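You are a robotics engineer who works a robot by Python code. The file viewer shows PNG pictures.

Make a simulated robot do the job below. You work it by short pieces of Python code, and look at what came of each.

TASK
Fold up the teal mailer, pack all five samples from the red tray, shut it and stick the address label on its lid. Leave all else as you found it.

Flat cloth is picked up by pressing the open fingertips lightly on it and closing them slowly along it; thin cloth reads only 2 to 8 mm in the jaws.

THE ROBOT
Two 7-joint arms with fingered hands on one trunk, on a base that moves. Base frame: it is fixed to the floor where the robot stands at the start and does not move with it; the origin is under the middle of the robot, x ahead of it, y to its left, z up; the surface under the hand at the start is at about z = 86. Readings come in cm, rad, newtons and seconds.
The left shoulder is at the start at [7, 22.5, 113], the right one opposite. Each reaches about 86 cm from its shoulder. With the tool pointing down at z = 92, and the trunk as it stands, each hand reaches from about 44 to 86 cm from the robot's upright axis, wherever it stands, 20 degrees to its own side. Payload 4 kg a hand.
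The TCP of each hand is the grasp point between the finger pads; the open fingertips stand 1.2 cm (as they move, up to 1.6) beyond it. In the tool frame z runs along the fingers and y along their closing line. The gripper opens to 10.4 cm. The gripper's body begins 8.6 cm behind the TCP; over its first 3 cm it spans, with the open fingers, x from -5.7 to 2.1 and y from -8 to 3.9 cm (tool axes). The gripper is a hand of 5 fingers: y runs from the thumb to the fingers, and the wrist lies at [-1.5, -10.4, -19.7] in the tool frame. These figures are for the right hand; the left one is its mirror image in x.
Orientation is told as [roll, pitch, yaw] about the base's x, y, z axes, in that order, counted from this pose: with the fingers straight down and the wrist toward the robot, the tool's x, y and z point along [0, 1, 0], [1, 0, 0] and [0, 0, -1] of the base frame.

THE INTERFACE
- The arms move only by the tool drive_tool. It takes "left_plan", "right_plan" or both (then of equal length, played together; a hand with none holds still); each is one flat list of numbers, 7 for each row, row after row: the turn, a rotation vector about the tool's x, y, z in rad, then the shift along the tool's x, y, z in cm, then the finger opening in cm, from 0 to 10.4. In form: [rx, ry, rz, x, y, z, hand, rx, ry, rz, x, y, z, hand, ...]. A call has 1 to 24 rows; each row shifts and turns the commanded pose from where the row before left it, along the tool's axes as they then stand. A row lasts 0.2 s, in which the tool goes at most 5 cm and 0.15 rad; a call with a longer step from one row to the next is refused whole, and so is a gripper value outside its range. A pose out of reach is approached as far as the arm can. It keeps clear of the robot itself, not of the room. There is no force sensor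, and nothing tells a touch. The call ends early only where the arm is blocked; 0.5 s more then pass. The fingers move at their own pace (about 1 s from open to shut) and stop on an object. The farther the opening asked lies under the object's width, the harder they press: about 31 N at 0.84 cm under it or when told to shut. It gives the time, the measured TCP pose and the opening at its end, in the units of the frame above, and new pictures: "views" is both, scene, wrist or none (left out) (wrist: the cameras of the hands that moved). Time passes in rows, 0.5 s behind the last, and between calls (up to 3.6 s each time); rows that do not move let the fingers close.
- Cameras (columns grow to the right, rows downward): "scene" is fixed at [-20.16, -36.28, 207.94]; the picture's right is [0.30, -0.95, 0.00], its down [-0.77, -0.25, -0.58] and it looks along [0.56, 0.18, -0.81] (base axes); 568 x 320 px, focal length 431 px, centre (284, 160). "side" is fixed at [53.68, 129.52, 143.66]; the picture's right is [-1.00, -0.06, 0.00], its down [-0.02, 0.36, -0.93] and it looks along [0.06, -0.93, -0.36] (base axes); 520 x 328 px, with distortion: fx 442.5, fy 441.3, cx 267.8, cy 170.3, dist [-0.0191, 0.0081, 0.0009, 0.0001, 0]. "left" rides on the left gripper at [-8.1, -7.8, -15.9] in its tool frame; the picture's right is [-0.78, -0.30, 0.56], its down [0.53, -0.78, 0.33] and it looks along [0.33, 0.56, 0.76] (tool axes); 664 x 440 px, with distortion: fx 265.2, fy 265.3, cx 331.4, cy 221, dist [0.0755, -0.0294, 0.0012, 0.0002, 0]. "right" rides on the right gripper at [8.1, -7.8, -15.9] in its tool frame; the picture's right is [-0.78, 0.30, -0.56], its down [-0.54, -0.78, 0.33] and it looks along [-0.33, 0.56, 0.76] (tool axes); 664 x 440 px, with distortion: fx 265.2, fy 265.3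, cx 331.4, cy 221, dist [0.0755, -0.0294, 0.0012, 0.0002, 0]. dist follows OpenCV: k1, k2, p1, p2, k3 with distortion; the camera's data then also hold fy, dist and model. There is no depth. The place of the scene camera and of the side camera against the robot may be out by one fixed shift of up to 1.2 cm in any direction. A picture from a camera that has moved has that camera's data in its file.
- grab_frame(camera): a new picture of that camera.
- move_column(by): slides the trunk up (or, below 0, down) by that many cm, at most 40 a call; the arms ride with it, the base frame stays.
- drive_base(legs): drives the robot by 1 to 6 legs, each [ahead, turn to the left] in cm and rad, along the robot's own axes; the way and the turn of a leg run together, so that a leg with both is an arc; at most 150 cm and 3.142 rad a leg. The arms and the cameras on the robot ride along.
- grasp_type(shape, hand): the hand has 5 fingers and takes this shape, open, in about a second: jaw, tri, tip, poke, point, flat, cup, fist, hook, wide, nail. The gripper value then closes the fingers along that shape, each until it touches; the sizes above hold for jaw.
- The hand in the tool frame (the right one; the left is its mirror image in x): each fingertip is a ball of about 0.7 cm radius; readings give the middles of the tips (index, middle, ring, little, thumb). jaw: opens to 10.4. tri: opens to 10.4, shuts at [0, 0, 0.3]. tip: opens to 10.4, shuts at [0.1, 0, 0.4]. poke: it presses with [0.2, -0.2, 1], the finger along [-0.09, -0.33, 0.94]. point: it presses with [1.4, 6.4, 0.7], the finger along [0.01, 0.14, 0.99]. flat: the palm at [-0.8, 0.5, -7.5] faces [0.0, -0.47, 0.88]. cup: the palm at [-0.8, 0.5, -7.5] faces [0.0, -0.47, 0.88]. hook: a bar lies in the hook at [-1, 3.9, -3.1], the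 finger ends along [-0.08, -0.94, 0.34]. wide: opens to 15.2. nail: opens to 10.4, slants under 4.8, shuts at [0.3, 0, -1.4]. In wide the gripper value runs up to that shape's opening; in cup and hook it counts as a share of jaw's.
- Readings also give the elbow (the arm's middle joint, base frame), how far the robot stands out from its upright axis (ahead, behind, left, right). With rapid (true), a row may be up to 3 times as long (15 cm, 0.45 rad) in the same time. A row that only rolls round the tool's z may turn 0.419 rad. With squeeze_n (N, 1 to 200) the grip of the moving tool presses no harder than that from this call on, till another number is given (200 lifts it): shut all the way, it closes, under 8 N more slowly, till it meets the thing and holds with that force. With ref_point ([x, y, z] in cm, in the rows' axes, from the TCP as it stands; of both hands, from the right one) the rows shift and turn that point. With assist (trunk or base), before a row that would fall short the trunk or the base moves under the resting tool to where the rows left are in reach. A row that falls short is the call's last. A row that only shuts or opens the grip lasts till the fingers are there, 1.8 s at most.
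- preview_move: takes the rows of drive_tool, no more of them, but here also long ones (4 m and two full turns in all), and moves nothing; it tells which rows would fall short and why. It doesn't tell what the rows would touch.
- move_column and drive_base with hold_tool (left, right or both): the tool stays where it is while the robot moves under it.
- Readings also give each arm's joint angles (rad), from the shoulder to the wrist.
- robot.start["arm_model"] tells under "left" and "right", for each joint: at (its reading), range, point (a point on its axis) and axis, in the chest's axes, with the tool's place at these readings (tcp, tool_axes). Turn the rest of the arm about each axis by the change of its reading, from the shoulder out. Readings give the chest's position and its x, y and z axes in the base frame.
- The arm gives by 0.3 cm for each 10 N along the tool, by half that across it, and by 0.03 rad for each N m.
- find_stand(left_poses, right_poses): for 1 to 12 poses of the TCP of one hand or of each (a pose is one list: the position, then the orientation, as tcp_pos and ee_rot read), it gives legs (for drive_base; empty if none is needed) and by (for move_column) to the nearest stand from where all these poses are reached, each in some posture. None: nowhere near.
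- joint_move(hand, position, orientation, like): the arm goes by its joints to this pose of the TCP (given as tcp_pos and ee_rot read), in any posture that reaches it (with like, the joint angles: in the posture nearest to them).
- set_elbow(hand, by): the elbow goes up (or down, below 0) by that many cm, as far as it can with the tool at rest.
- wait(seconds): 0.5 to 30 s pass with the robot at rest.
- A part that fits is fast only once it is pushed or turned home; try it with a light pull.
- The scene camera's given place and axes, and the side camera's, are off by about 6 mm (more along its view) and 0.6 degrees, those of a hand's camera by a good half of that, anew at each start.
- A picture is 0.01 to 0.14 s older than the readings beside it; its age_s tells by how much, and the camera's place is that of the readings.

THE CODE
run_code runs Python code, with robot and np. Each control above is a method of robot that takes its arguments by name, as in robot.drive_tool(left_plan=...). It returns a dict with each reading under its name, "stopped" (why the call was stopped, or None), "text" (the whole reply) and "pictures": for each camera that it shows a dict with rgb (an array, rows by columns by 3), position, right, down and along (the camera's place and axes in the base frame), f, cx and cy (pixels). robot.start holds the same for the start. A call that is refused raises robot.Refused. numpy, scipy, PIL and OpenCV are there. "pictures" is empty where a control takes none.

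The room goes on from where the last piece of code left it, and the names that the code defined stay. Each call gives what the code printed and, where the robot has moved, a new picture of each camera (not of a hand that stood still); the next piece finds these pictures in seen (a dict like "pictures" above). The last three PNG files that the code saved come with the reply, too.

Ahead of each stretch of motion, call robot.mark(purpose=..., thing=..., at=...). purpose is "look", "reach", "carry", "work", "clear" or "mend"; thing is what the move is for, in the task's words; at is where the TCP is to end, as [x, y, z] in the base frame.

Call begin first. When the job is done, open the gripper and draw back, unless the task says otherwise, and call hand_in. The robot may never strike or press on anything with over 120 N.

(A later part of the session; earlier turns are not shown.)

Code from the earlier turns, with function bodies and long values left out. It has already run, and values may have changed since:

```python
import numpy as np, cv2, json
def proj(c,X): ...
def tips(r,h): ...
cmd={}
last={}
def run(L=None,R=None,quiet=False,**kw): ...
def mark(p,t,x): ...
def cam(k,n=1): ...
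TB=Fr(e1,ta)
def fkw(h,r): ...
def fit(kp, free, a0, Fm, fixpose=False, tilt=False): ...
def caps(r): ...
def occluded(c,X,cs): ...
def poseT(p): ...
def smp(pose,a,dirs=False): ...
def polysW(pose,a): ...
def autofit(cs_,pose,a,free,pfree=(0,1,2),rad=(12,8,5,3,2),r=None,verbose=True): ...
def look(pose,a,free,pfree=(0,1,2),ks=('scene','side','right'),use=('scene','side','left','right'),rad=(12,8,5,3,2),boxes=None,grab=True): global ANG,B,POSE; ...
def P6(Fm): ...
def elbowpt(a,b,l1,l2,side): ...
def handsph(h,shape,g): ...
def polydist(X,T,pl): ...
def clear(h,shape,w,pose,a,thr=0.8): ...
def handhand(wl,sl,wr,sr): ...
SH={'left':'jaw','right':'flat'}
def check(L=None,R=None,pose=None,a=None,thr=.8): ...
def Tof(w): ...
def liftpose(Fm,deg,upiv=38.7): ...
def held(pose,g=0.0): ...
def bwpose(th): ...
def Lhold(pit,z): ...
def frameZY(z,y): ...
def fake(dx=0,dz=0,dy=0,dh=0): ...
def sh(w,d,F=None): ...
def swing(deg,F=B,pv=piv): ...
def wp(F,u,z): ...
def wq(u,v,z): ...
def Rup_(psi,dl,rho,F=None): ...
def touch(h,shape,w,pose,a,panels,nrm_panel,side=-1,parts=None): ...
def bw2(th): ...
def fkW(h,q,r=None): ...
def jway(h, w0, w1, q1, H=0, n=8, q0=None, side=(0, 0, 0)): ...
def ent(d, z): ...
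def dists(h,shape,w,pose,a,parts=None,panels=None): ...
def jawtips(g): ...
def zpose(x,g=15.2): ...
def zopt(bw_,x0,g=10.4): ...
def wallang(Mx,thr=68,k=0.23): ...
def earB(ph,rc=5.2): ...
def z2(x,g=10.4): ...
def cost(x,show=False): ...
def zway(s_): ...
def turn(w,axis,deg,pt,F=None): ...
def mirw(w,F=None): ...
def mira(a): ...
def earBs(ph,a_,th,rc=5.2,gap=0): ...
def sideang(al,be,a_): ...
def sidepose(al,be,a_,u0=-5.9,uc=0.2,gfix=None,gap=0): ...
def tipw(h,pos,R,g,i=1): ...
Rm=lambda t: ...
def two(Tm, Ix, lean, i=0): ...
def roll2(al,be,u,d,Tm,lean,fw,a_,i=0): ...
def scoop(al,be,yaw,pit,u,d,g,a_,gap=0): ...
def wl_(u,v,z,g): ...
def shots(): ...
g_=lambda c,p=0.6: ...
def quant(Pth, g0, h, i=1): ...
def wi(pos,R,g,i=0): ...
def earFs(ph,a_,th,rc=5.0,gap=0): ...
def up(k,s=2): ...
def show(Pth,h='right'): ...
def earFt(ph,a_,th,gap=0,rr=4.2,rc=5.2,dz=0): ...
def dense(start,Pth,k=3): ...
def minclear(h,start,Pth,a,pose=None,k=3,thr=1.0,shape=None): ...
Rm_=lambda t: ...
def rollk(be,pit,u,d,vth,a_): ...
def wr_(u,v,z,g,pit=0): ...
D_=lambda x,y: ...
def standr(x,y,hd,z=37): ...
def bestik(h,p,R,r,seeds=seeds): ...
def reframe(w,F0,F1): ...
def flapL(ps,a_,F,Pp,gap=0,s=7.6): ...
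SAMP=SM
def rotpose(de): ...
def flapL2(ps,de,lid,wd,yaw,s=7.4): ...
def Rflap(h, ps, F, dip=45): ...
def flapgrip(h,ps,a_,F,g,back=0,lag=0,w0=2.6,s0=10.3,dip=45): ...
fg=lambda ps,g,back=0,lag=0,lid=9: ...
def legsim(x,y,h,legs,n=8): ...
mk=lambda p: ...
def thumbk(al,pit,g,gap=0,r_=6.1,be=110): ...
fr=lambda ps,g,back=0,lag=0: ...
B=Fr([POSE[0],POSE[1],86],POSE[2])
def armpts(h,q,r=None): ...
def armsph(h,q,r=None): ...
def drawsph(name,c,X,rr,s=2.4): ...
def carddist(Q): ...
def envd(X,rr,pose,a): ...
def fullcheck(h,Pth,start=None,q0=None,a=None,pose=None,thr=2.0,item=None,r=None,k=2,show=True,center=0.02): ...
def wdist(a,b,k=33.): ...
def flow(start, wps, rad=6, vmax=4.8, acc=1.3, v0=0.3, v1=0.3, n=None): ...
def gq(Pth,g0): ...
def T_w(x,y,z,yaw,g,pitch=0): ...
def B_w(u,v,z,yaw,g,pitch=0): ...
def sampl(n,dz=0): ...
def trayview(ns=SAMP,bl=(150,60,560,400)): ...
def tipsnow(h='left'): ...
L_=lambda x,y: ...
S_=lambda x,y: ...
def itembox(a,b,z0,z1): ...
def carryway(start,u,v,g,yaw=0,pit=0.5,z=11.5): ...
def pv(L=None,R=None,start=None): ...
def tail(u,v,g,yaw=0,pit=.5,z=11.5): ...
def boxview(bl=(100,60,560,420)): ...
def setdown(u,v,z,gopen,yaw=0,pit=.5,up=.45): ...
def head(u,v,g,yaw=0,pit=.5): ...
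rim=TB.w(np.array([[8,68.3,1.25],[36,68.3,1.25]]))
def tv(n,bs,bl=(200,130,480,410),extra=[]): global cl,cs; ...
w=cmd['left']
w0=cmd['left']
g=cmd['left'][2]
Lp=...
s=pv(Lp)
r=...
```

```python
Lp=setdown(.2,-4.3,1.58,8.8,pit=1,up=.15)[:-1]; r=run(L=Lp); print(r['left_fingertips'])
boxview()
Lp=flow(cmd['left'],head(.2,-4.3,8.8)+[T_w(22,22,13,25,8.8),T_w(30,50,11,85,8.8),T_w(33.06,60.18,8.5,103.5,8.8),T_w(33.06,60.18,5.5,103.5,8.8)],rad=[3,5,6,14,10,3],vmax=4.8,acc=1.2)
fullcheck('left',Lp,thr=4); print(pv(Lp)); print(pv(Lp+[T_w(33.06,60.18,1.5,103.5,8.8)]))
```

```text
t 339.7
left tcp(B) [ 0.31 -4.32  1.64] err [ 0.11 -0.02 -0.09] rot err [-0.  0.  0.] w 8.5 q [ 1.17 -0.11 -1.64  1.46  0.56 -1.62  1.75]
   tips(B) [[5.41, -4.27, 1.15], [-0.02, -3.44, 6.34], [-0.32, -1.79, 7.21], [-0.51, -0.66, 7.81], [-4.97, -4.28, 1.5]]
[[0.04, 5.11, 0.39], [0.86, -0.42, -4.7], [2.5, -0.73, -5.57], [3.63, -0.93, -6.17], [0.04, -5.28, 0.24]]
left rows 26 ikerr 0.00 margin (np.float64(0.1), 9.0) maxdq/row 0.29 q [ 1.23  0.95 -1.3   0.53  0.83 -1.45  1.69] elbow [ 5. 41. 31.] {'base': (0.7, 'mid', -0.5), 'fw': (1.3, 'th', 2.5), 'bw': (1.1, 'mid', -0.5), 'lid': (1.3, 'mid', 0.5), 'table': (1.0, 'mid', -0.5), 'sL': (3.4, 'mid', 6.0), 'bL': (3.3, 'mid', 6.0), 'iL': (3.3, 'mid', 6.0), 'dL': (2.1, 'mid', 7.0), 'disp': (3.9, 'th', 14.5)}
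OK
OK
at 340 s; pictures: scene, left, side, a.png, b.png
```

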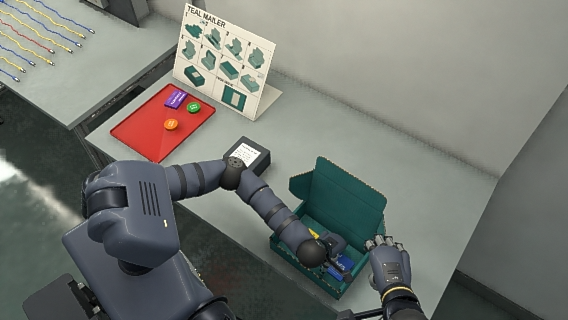

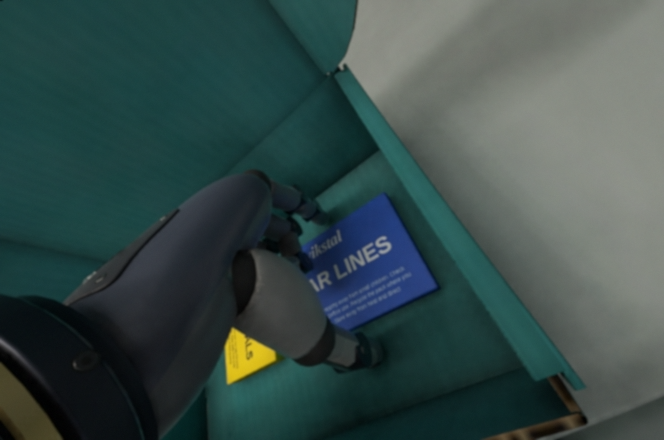

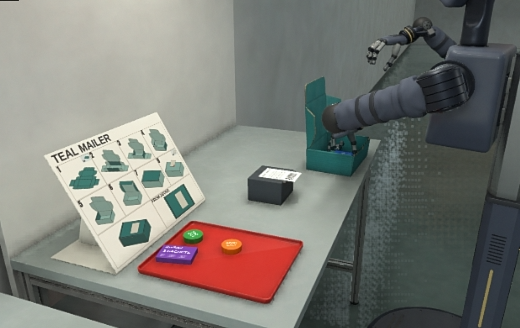

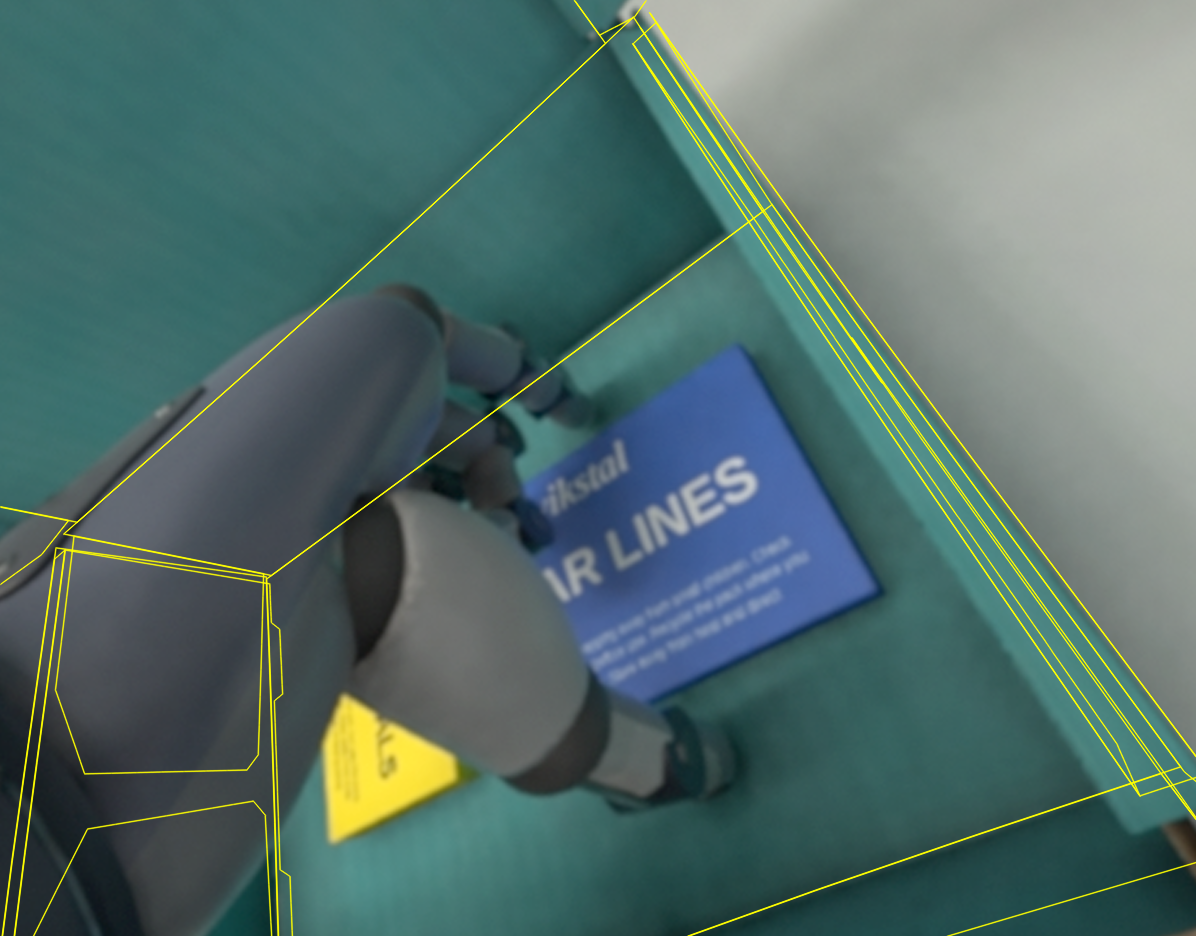

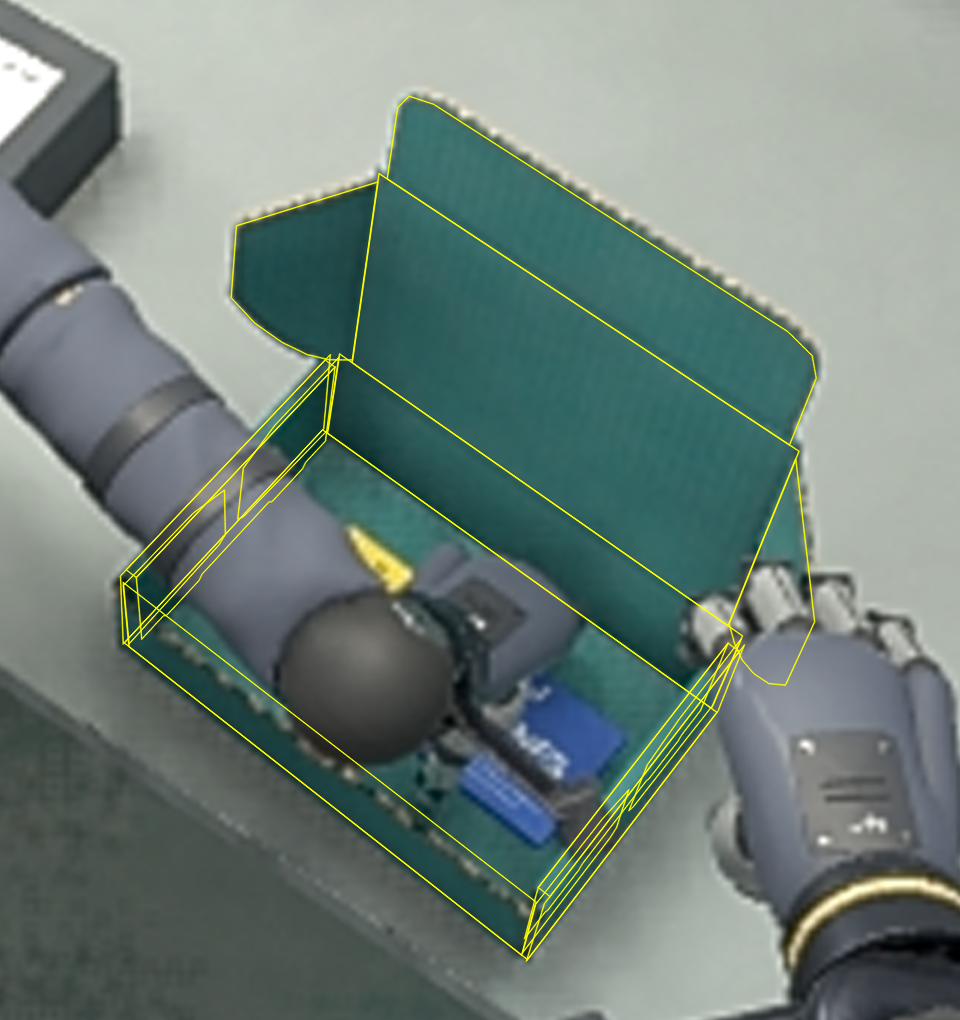

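```python
mark('reach','purple sample',TB.w([33.06,60.18,1.6]))
Lp=flow(cmd['left'],head(.2,-4.3,8.8)+[T_w(22,22,13,25,8.8),T_w(30,50,11,85,8.8),T_w(33.06,60.18,8.5,103.5,8.8),T_w(33.06,60.18,5.5,103.5,8.8)],rad=[3,5,6,14,10,3],vmax=4.9,acc=1.5); print(len(Lp))
r=run(L=Lp,squeeze_n=200)
r=robot.grasp_type(shape='jaw',hand='left'); last['r']=r; SH['left']='jaw'; cmd['left']=(cmd['left'][0],cmd['left'][1],10.4); print(r['left_gripper_width'],r['left_fingertips'],TB.l(np.array(r['left_tcp_pos'])))
tv('purple',(140,205,230,280),extra=[sampl('green')])
```

```text
25
t 345.7
left tcp(B) [14.87 81.54  5.45] err [-0.11 -0.07 -0.05] rot err [ 0.  0. -0.] w 8.5 q [ 1.37  0.94 -1.76  0.51  1.16 -1.36  1.74]
   tips(B) [[13.26, 86.39, 5.07], [14.19, 80.87, 10.15], [12.73, 80.07, 11.02], [11.66, 79.63, 11.68], [16.45, 76.5, 5.2]]
9.38 [[-0.6, 5.9, 0.3], [1.2, 5.34, 0.37], [2.79, 5.54, 0.1], [4.41, 4.65, -1.37], [-0.01, -5.97, 0.11]] [32.96 60.09  5.48]
tips [[-0.55, 5.96, 0.3], [0.06, -6.0, 0.1]] [[32.2, 66.11, 5.2], [34.4, 54.33, 5.4]]
at 348 s; pictures: scene, left, side, a.png, b.png
```

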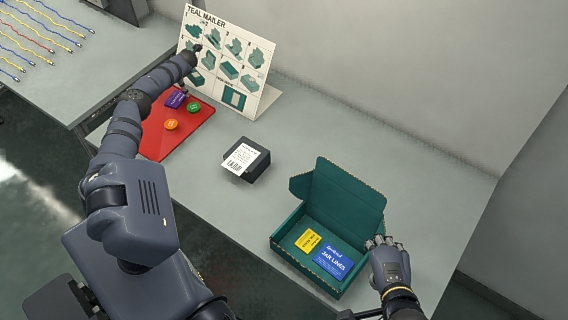

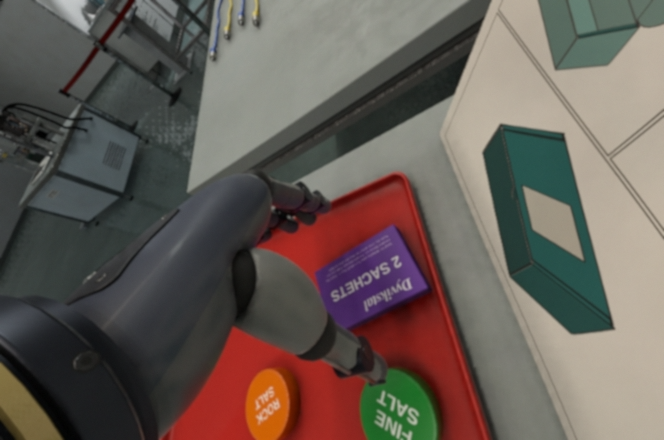

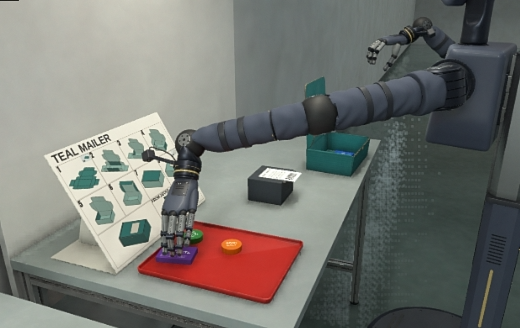

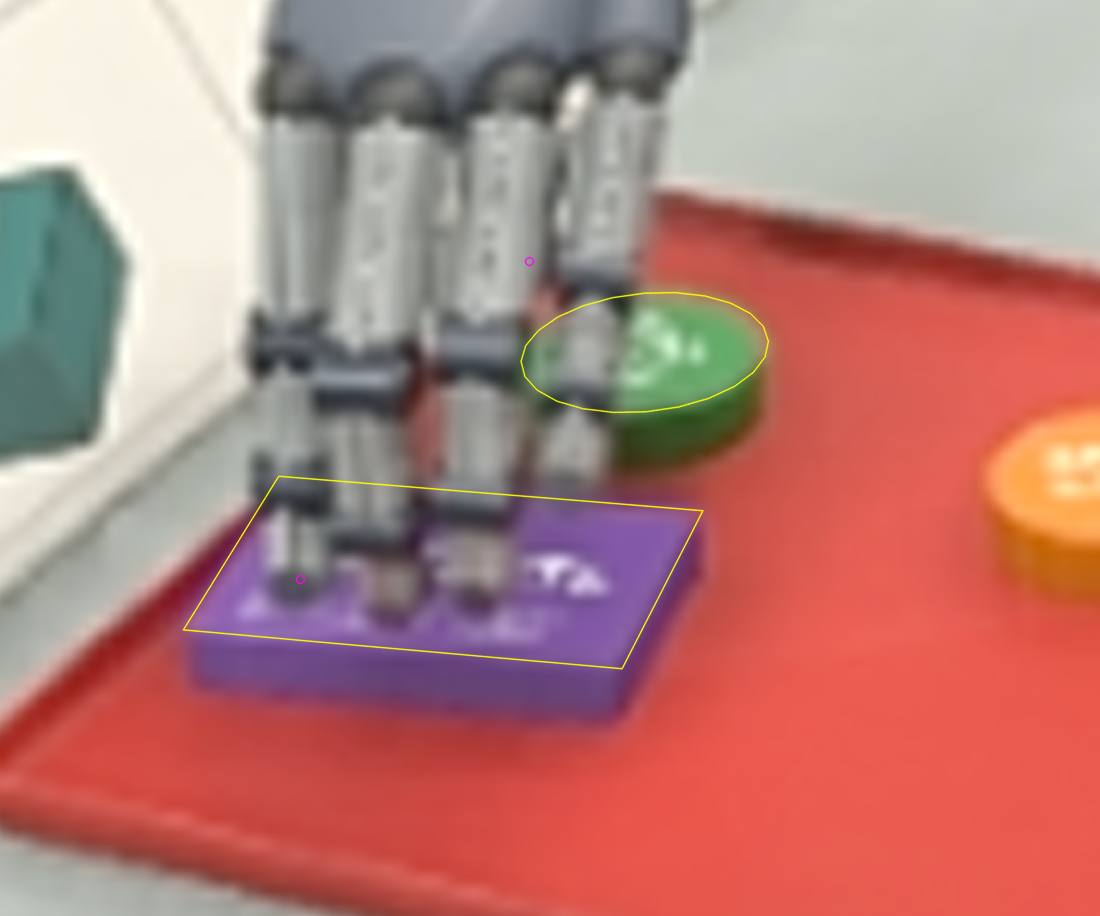

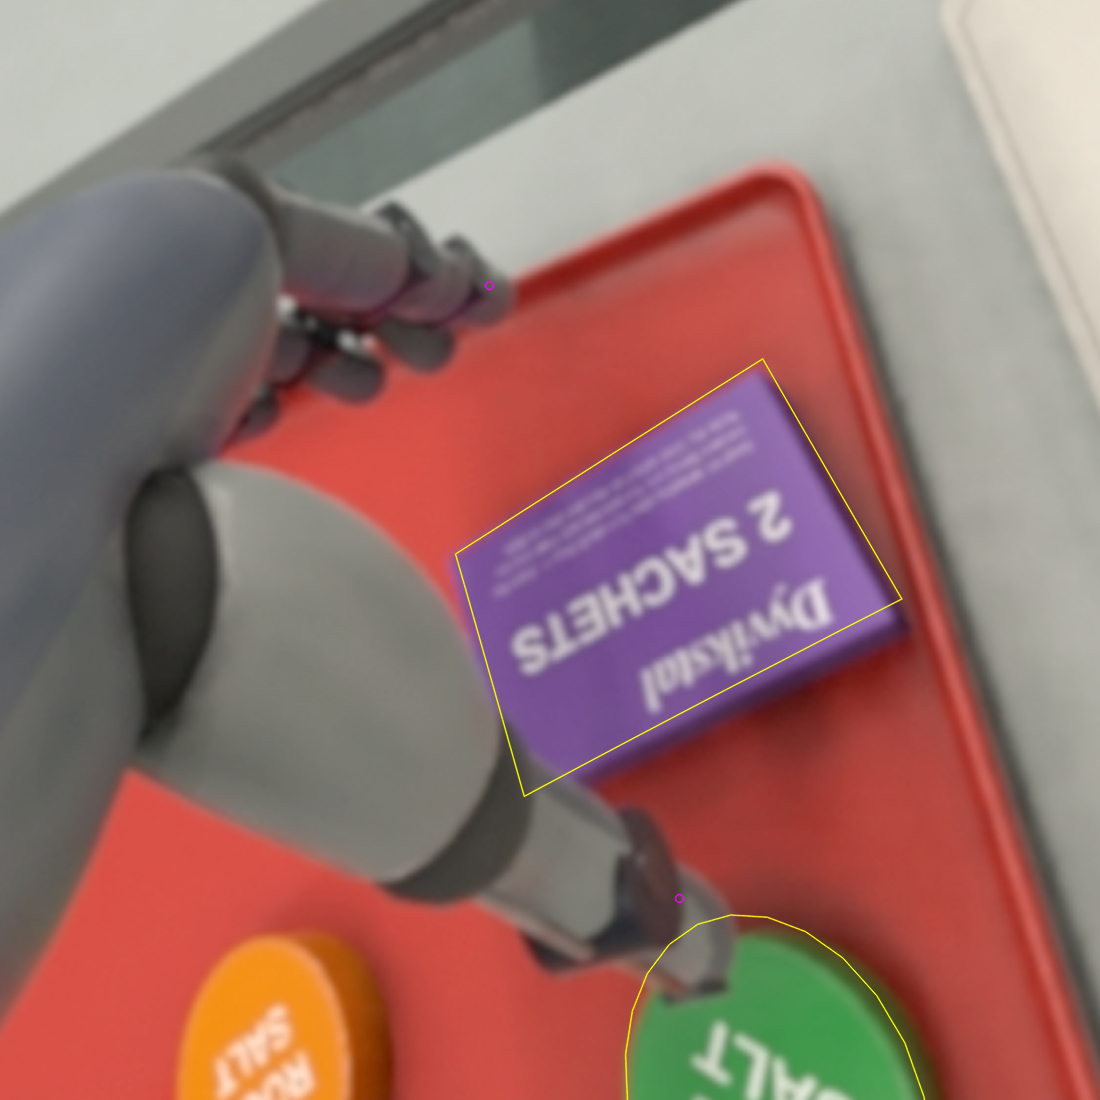

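```python
c_=(32.92,60.0); yw=103.5
r=run(L=[T_w(*c_,z,yw,7.2) for z in (5.2,4.7,4.2,3.8,3.55,3.45)]); print(r['left_fingertips'])
tp=np.array(r['left_fingertips']); sep=tp[:2,1].min()-tp[4,1]; print('sep',sep)
if 8.2<sep<9.3:
    w=T_w(*c_,1.68,yw,7.2,-.4); r=run(L=flow(cmd['left'],[w],vmax=1.2,acc=.8,v1=.1)+[(w[0],w[1],4.8)],squeeze_n=8); print(r['left_fingertips'],TB.l(tips(r,'left')).round(2))
SAMP['purple']['X']=SAMP['purple']['X']+[-.14,-.18,0]
tv('purple',(140,215,230,290),extra=[sampl('green')])
```

```text
t 351.9
left tcp(B) [14.86 81.48  3.4 ] err [ 0.01  0.06 -0.05] rot err [ 0.  0. -0.] w 7.36 q [ 1.32  0.91 -1.74  0.46  1.17 -1.32  1.74]
   tips(B) [[14.11, 85.75, 3.0], [12.53, 85.26, 3.01], [10.88, 84.82, 3.42], [9.46, 84.44, 4.7], [16.16, 77.4, 2.97]]
[[-0.6, 4.29, 0.42], [1.05, 4.31, 0.41], [2.76, 4.4, 0.0], [4.23, 4.48, -1.27], [0.02, -4.29, 0.41]]
sep 8.58
t 354.0
left tcp(B) [14.77 81.49  1.63] err [-0.08  0.07 -0.05] rot err [-0.  0. -0.] w 5.01 q [ 1.27  0.86 -1.72  0.36  1.18 -1.28  1.71]
   tips(B) [[14.39, 84.58, 1.15], [12.82, 84.05, 1.31], [11.1, 83.59, 1.72], [9.93, 82.75, 2.87], [16.03, 78.14, 1.22]]
[[-0.59, 3.05, 0.49], [1.07, 3.03, 0.34], [2.85, 3.13, -0.07], [4.22, 2.69, -1.22], [-0.17, -3.58, 0.39]] [[32.71 63.18  1.15]
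 [31.1  62.78  1.31]
 [29.34 62.46  1.72]
 [28.12 61.71  2.87]
 [33.84 56.63  1.22]]
tips [[-0.52, 3.18, 0.4], [-0.06, -3.56, 0.36]] [[32.68, 63.22, 1.3], [33.81, 56.56, 1.3]]
at 354 s; pictures: scene, left, side, a.png, b.png
```

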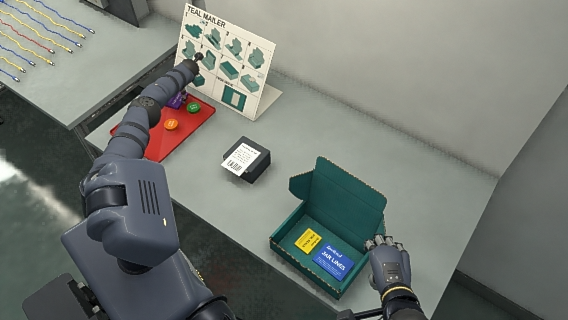

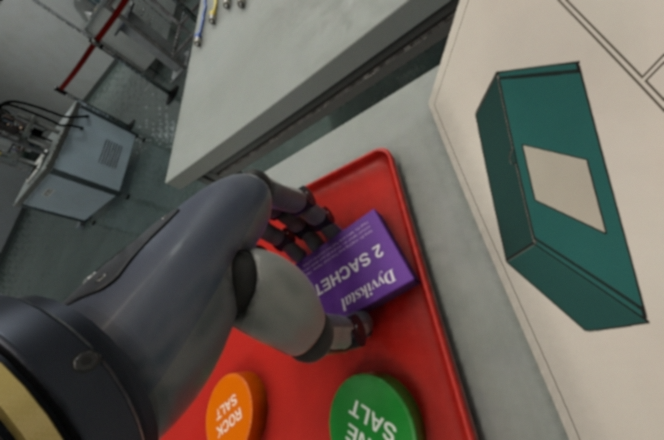

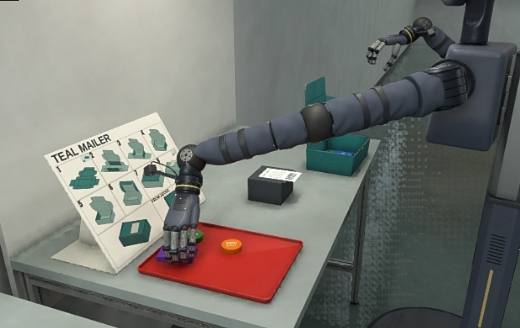

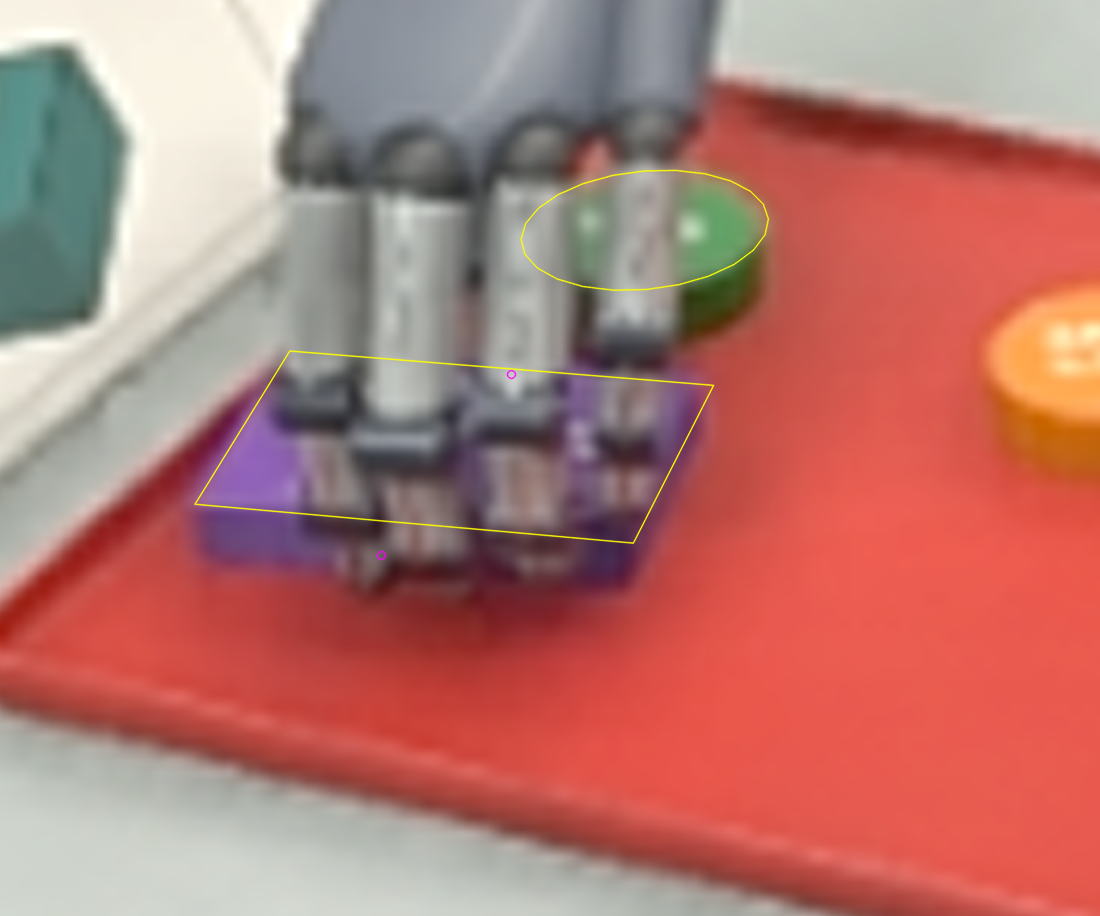

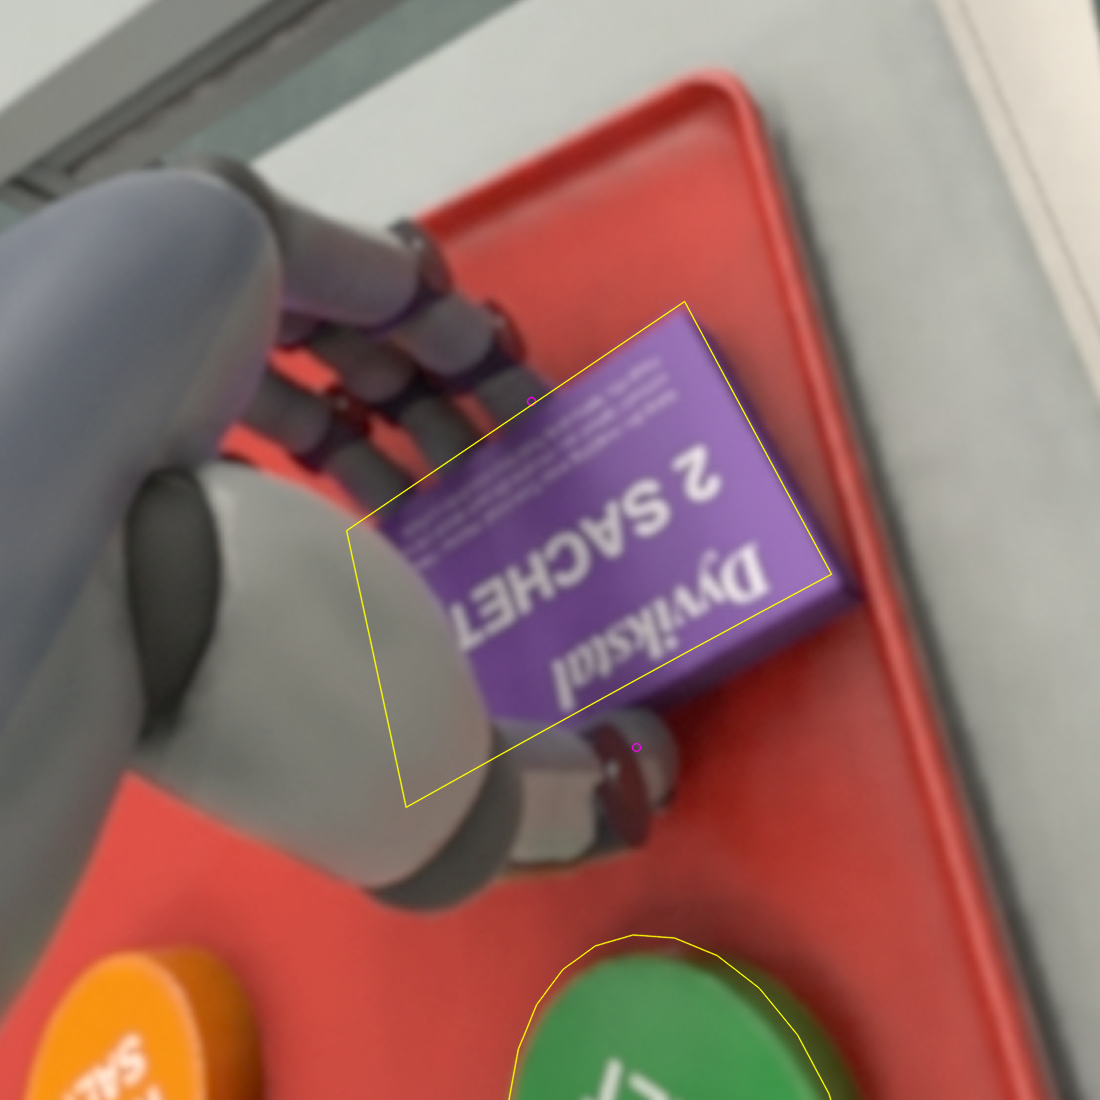

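```python
mark('carry','purple sample',B.w([0.4,-4.3,2.4]))
w0=cmd['left']; r=run(L=[sh(w0,[-d*.15,0,d],TB) for d in (0.3,1.0,1.9,2.7,3.1)]); tp=np.array(r['left_fingertips']); sep=tp[:2,1].mean()-tp[4,1]; print('sep',sep)
g=cmd['left'][2]
Lp=flow(cmd['left'],[T_w(31,57,10,98,g),T_w(23,24,13,25,g)]+tail(.4,-4.3,g,pit=0)[:-1]+[B_w(.4,-4.3,4.5,0,g)],rad=[5,16,6,5,3],vmax=4.9,acc=1.4)
fullcheck('left',Lp,item=itembox(8.7,5.6,-.2,1.15),thr=3); s=pv(Lp); print(s)
if s=='OK' and sep>6.45:
    r=run(L=Lp); print(r['left_fingertips'],TB.l(np.array(r['left_elbow']))); boxview()
```

```text
t 355.5
left tcp(B) [14.25 81.36  4.79] err [-0.14 -0.03  0.01] rot err [-0.  0. -0.] w 5.03 q [ 1.35  0.98 -1.73  0.59  1.13 -1.37  1.78]
   tips(B) [[13.87, 84.44, 4.31], [12.3, 83.91, 4.47], [10.69, 83.39, 4.89], [9.41, 82.61, 6.03], [15.51, 78.01, 4.38]]
sep 6.62
left rows 25 ikerr 0.00 margin (np.float64(0.1), 15.0) maxdq/row 0.27 q [ 1.31 -0.12 -1.72  1.5   0.69 -1.6   1.83] elbow [ 9.  8. 29.] {'dL': (2.7, 'mid', 17.0), 'lid': (1.7, 'mid', 24.0), 'bw': (1.8, 'mid', 24.0)}
OK
t 361.8
left tcp(B) [ 0.53 -4.06  4.25] err [ 0.13  0.24 -0.25] rot err [ 0.   -0.    0.01] w 5.02 q [ 1.25 -0.11 -1.65  1.5   0.62 -1.64  1.78]
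   tips(B) [[3.57, -4.69, 3.85], [3.55, -2.94, 3.91], [3.45, -1.35, 4.28], [3.19, 0.18, 5.48], [-3.05, -4.25, 3.85]]
[[-0.65, 3.03, 0.41], [1.1, 3.02, 0.35], [2.69, 2.93, -0.02], [4.22, 2.69, -1.22], [-0.17, -3.58, 0.39]] [ 8.24  8.52 26.64]
at 362 s; pictures: scene, left, side, a.png, b.png
```

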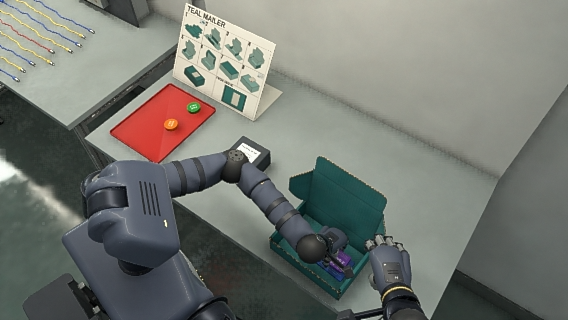

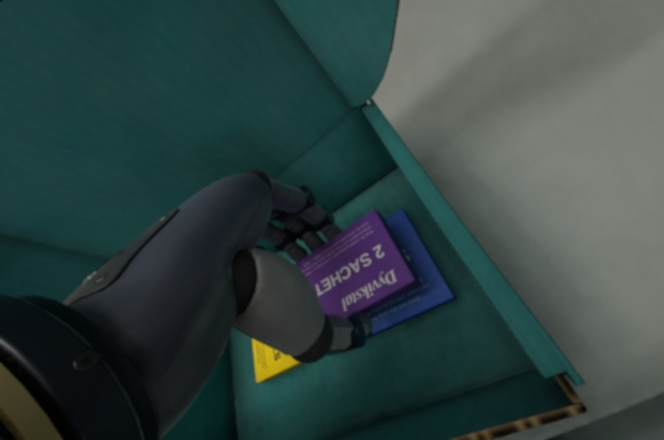

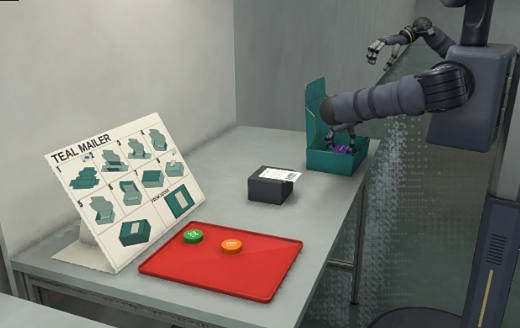

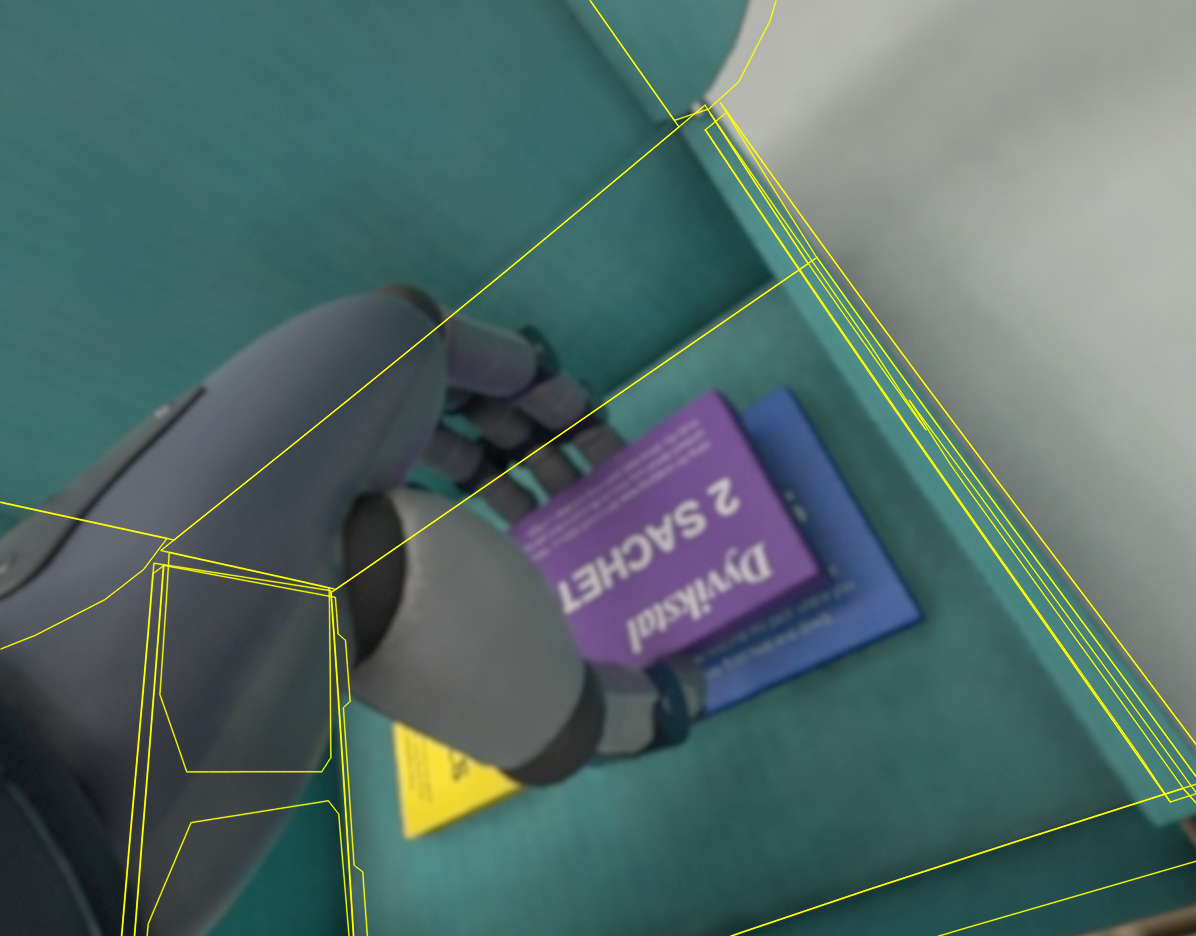

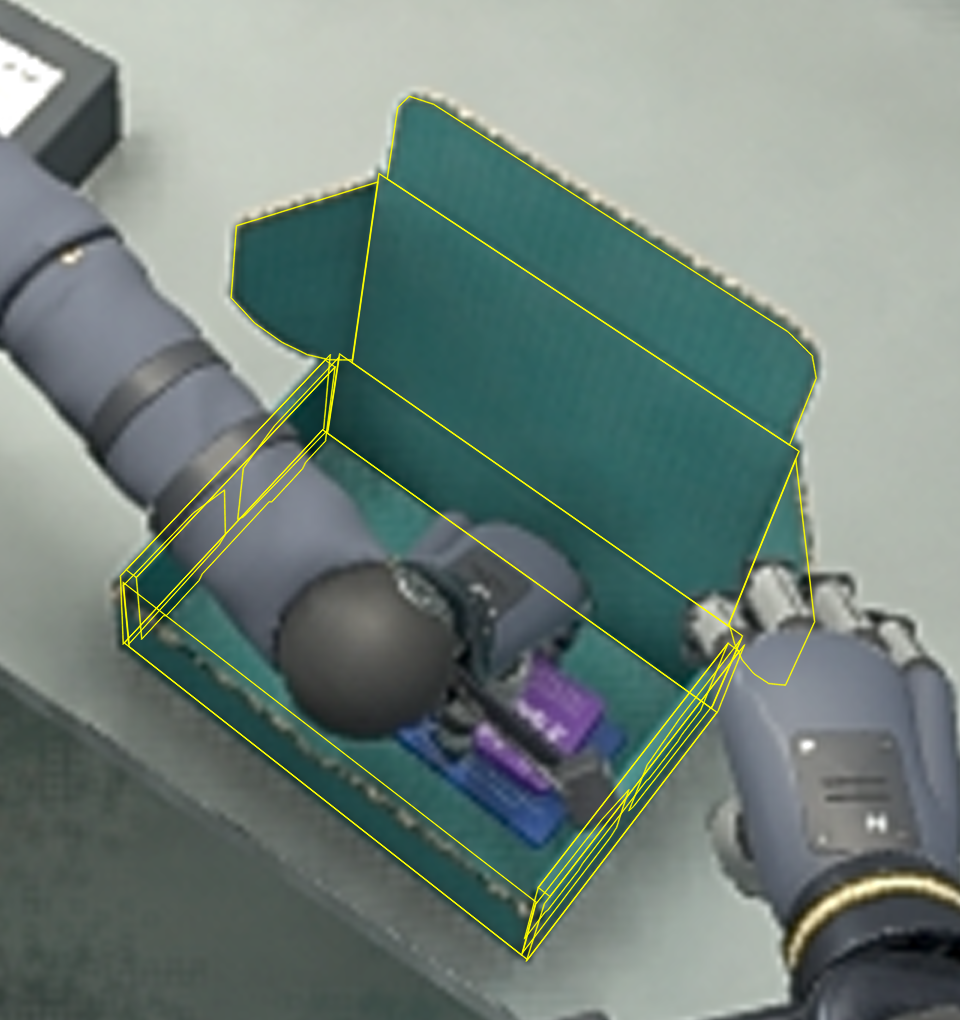

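```python
Lp=setdown(.4,-4.4,2.45,7.0,pit=0,up=.15)[:-1]; r=run(L=Lp); print(r['left_fingertips'])
def tinw(c,z,yw,g): return T_w(c[0]+.15*np.sin(np.radians(yw)),c[1]-.15*np.cos(np.radians(yw)),z,yw,g,-.3)
cg=(33.55,51.3)
Lp=flow(cmd['left'],head(.4,-4.4,7,pit=0)+[T_w(23,22,13,15,7),tinw((32.5,48),10,52,7),tinw(cg,7,55,7),tinw(cg,4.2,55,7)],rad=[3,5,6,14,8,2],vmax=4.9,acc=1.5)
fullcheck('left',Lp,thr=3); s=pv(Lp); print(s,np.array(r['left_fingertips'])[0,1]-np.array(r['left_fingertips'])[4,1])
if s=='OK' and np.array(r['left_fingertips'])[0,1]-np.array(r['left_fingertips'])[4,1]>7.8:
    mark('reach','green sample',TB.w([*cg,1.7])); r=run(L=Lp); tv('green',(155,200,245,275))
```

```text
t 364.0
left tcp(B) [ 0.56 -4.5   2.44] err [ 0.16 -0.1  -0.16] rot err [ 0.   -0.    0.01] w 6.96 q [ 1.17 -0.12 -1.63  1.46  0.54 -1.63  1.74]
   tips(B) [[4.85, -5.1, 2.03], [4.78, -3.35, 2.09], [4.81, -1.68, 2.48], [4.92, -0.17, 3.71], [-3.76, -4.52, 2.08]]
[[-0.63, 4.29, 0.42], [1.12, 4.23, 0.36], [2.79, 4.27, -0.03], [4.3, 4.39, -1.26], [0.0, -4.32, 0.35]]
left rows 22 ikerr 0.00 margin (np.float64(0.1), 8.0) maxdq/row 0.20 q [ 0.94  1.25 -1.12  1.27  0.78 -1.17  1.38] elbow [-4. 48. 31.] {'base': (1.8, 'mid', -0.5), 'fw': (2.2, 'th', 2.5), 'bw': (1.3, 'mid', -0.5), 'lid': (1.3, 'mid', -0.5), 'table': (2.0, 'mid', -0.5), 'dL': (2.4, 'mid', 6.0)}
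OK 8.61
t 368.9
left tcp(B) [16.26 72.8   4.05] err [-0.03  0.08 -0.15] rot err [-0. -0.  0.] w 6.96 q [ 1.43  1.26 -1.82  1.27  0.94 -1.04  1.51]
   tips(B) [[18.98, 76.19, 3.66], [17.44, 77.02, 3.71], [16.02, 77.9, 4.09], [14.77, 78.76, 5.32], [14.08, 69.08, 3.67]]
tips [[-0.57, 4.26, 0.42], [0.05, -4.23, 0.38]] [[36.59, 54.38, 3.8], [31.2, 47.78, 3.8]]
at 369 s; pictures: scene, left, side, a.png, b.png
```

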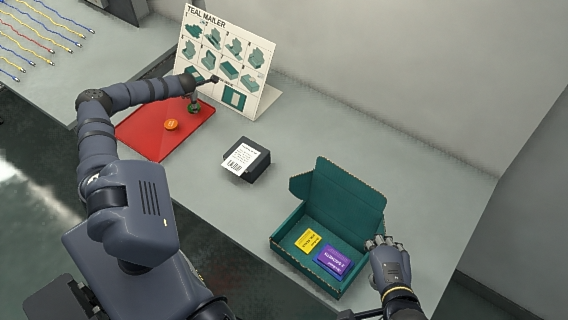

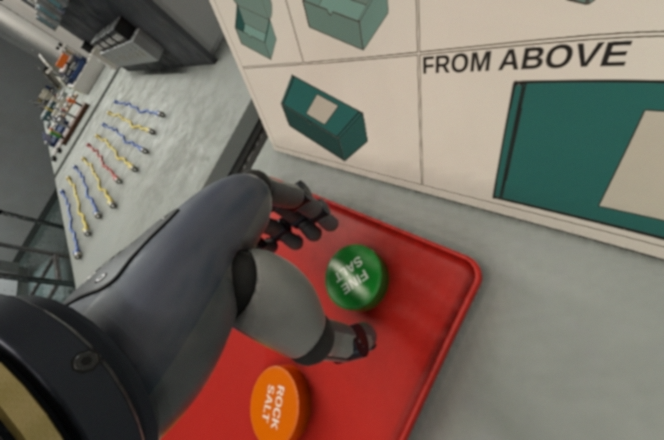

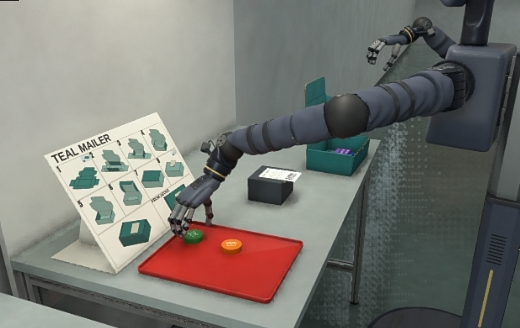

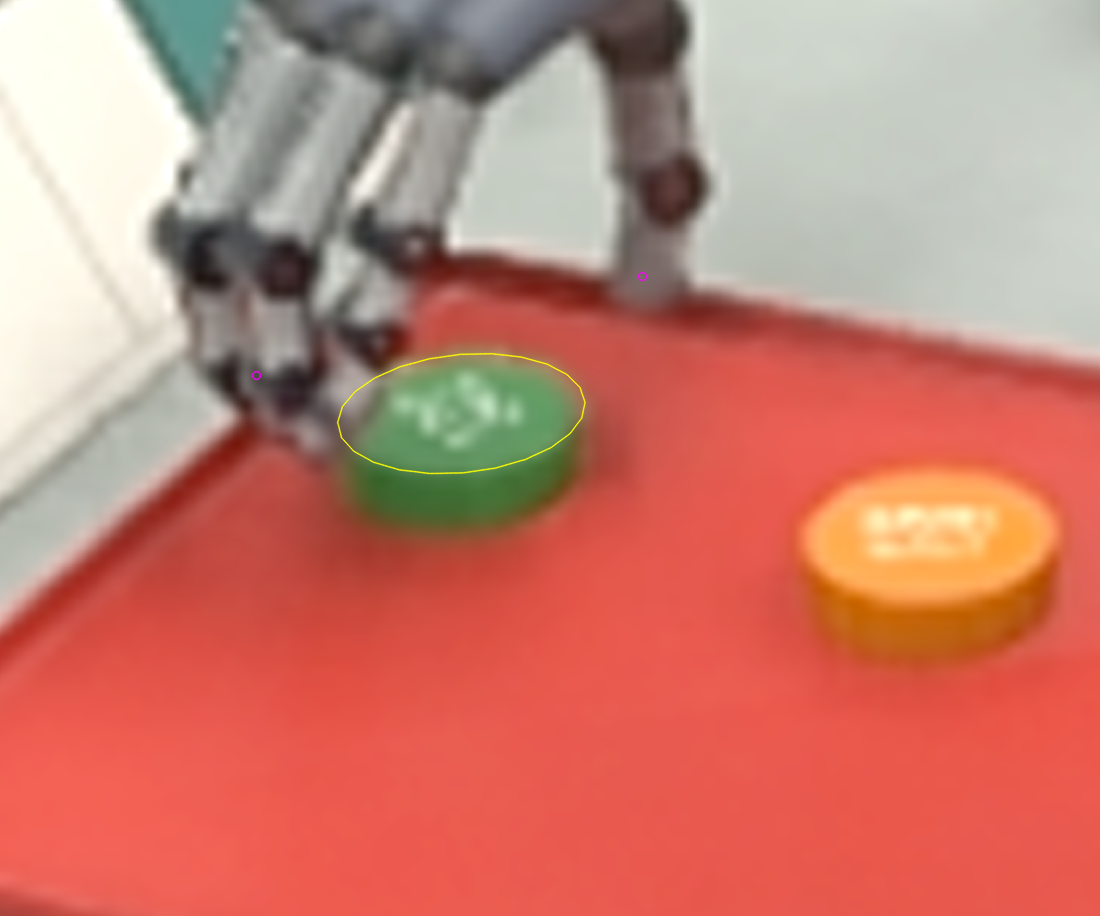

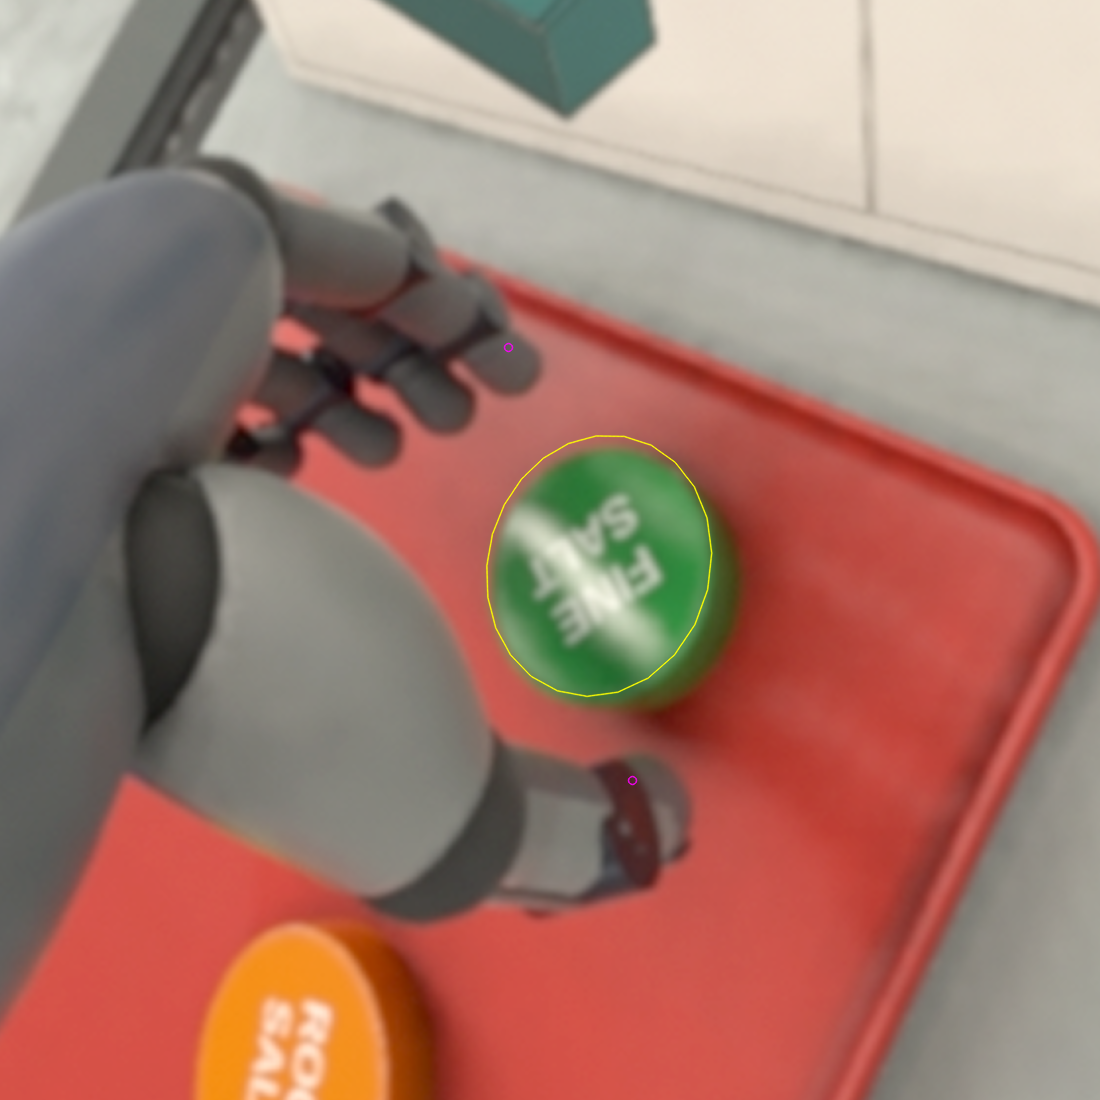

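```python
def picktin(c,yw):
    w=tinw(c,1.75,yw,7); r=run(L=flow(cmd['left'],[w],vmax=1.4,acc=.8,v1=.1)+[(w[0],w[1],4.3)],squeeze_n=8); print(r['left_fingertips'])
    return r
def lifttin():
    w0=cmd['left']; r=run(L=[sh(w0,[0,0,d],TB) for d in (0.3,1.0,1.9,2.7,3.1)]); tp=np.array(r['left_fingertips']); sep=tp[:2,1].mean()-tp[4,1]; print('sep',sep); return sep
picktin(cg,55); mark('carry','green sample',B.w([0.4,-4.4,3.7])); sep=lifttin()
g=cmd['left'][2]
Lp=flow(cmd['left'],[T_w(32,48,10,50,g),T_w(24,22,13,12,g)]+tail(.4,-4.4,g,pit=0)[:-1]+[B_w(.4,-4.4,5.6,0,g)],rad=[5,16,6,5,3],vmax=4.9,acc=1.4)
fullcheck('left',Lp,item=itembox(5,5,-.3,1.2),thr=3); s=pv(Lp); print(s)
cl=cam('left',3); c0=proj(cl,cmd['left'][0]+cmd['left'][1]@[0.15,-.2,-.25]); pxl=cl['rgb'][int(c0[1])-6:int(c0[1])+6,int(c0[0])-6:int(c0[0])+6].reshape(-1,3).mean(0); print(pxl)
if s=='OK' and sep>5.85:
    r=run(L=Lp); print(r['left_fingertips'],TB.l(np.array(r['left_elbow'])))
boxview()
```

```text
t 371.3
left tcp(B) [16.22 72.77  1.63] err [-0.07  0.05 -0.12] rot err [-0. -0.  0.] w 4.31 q [ 1.37  1.23 -1.82  1.23  0.93 -0.99  1.54]
   tips(B) [[18.28, 75.1, 1.23], [16.78, 75.92, 1.22], [14.96, 76.26, 1.63], [13.87, 77.22, 2.87], [14.74, 70.3, 1.32]]
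[[-0.58, 3.05, 0.42], [1.12, 3.0, 0.42], [2.86, 2.37, 0.0], [4.29, 2.65, -1.24], [0.03, -2.88, 0.29]]
t 372.8
left tcp(B) [16.21 72.74  4.81] err [-0.08  0.02 -0.04] rot err [-0. -0.  0.] w 4.4 q [ 1.49  1.27 -1.87  1.29  0.95 -1.05  1.5 ]
   tips(B) [[18.26, 75.07, 4.41], [16.77, 75.89, 4.4], [14.95, 76.23, 4.81], [13.85, 77.2, 6.05], [14.75, 70.05, 4.5]]
sep 6.085
left rows 22 ikerr 0.00 margin (np.float64(0.1), 12.0) maxdq/row 0.29 q [ 1.38 -0.12 -1.74  1.51  0.76 -1.59  1.85] elbow [ 9.  8. 30.] {'dL': (2.7, 'mid', 14.0), 'lid': (1.9, 'mid', 21.0), 'bw': (2.4, 'mid', 21.0)}
OK
[44.17 73.33 43.58]
t 377.8
left tcp(B) [ 0.41 -4.46  5.59] err [ 0.01 -0.06 -0.01] rot err [-0.  0.  0.] w 4.24 q [ 1.29 -0.12 -1.66  1.51  0.66 -1.65  1.79]
   tips(B) [[3.36, -5.08, 5.07], [3.41, -3.33, 5.16], [2.7, -1.61, 5.56], [2.92, -0.17, 6.79], [-2.69, -4.65, 5.34]]
[[-0.63, 2.95, 0.51], [1.12, 3.0, 0.42], [2.84, 2.3, 0.02], [4.28, 2.52, -1.21], [-0.18, -3.1, 0.26]] [ 8.73  7.97 27.68]
at 378 s; pictures: scene, left, side, a.png, b.png
```

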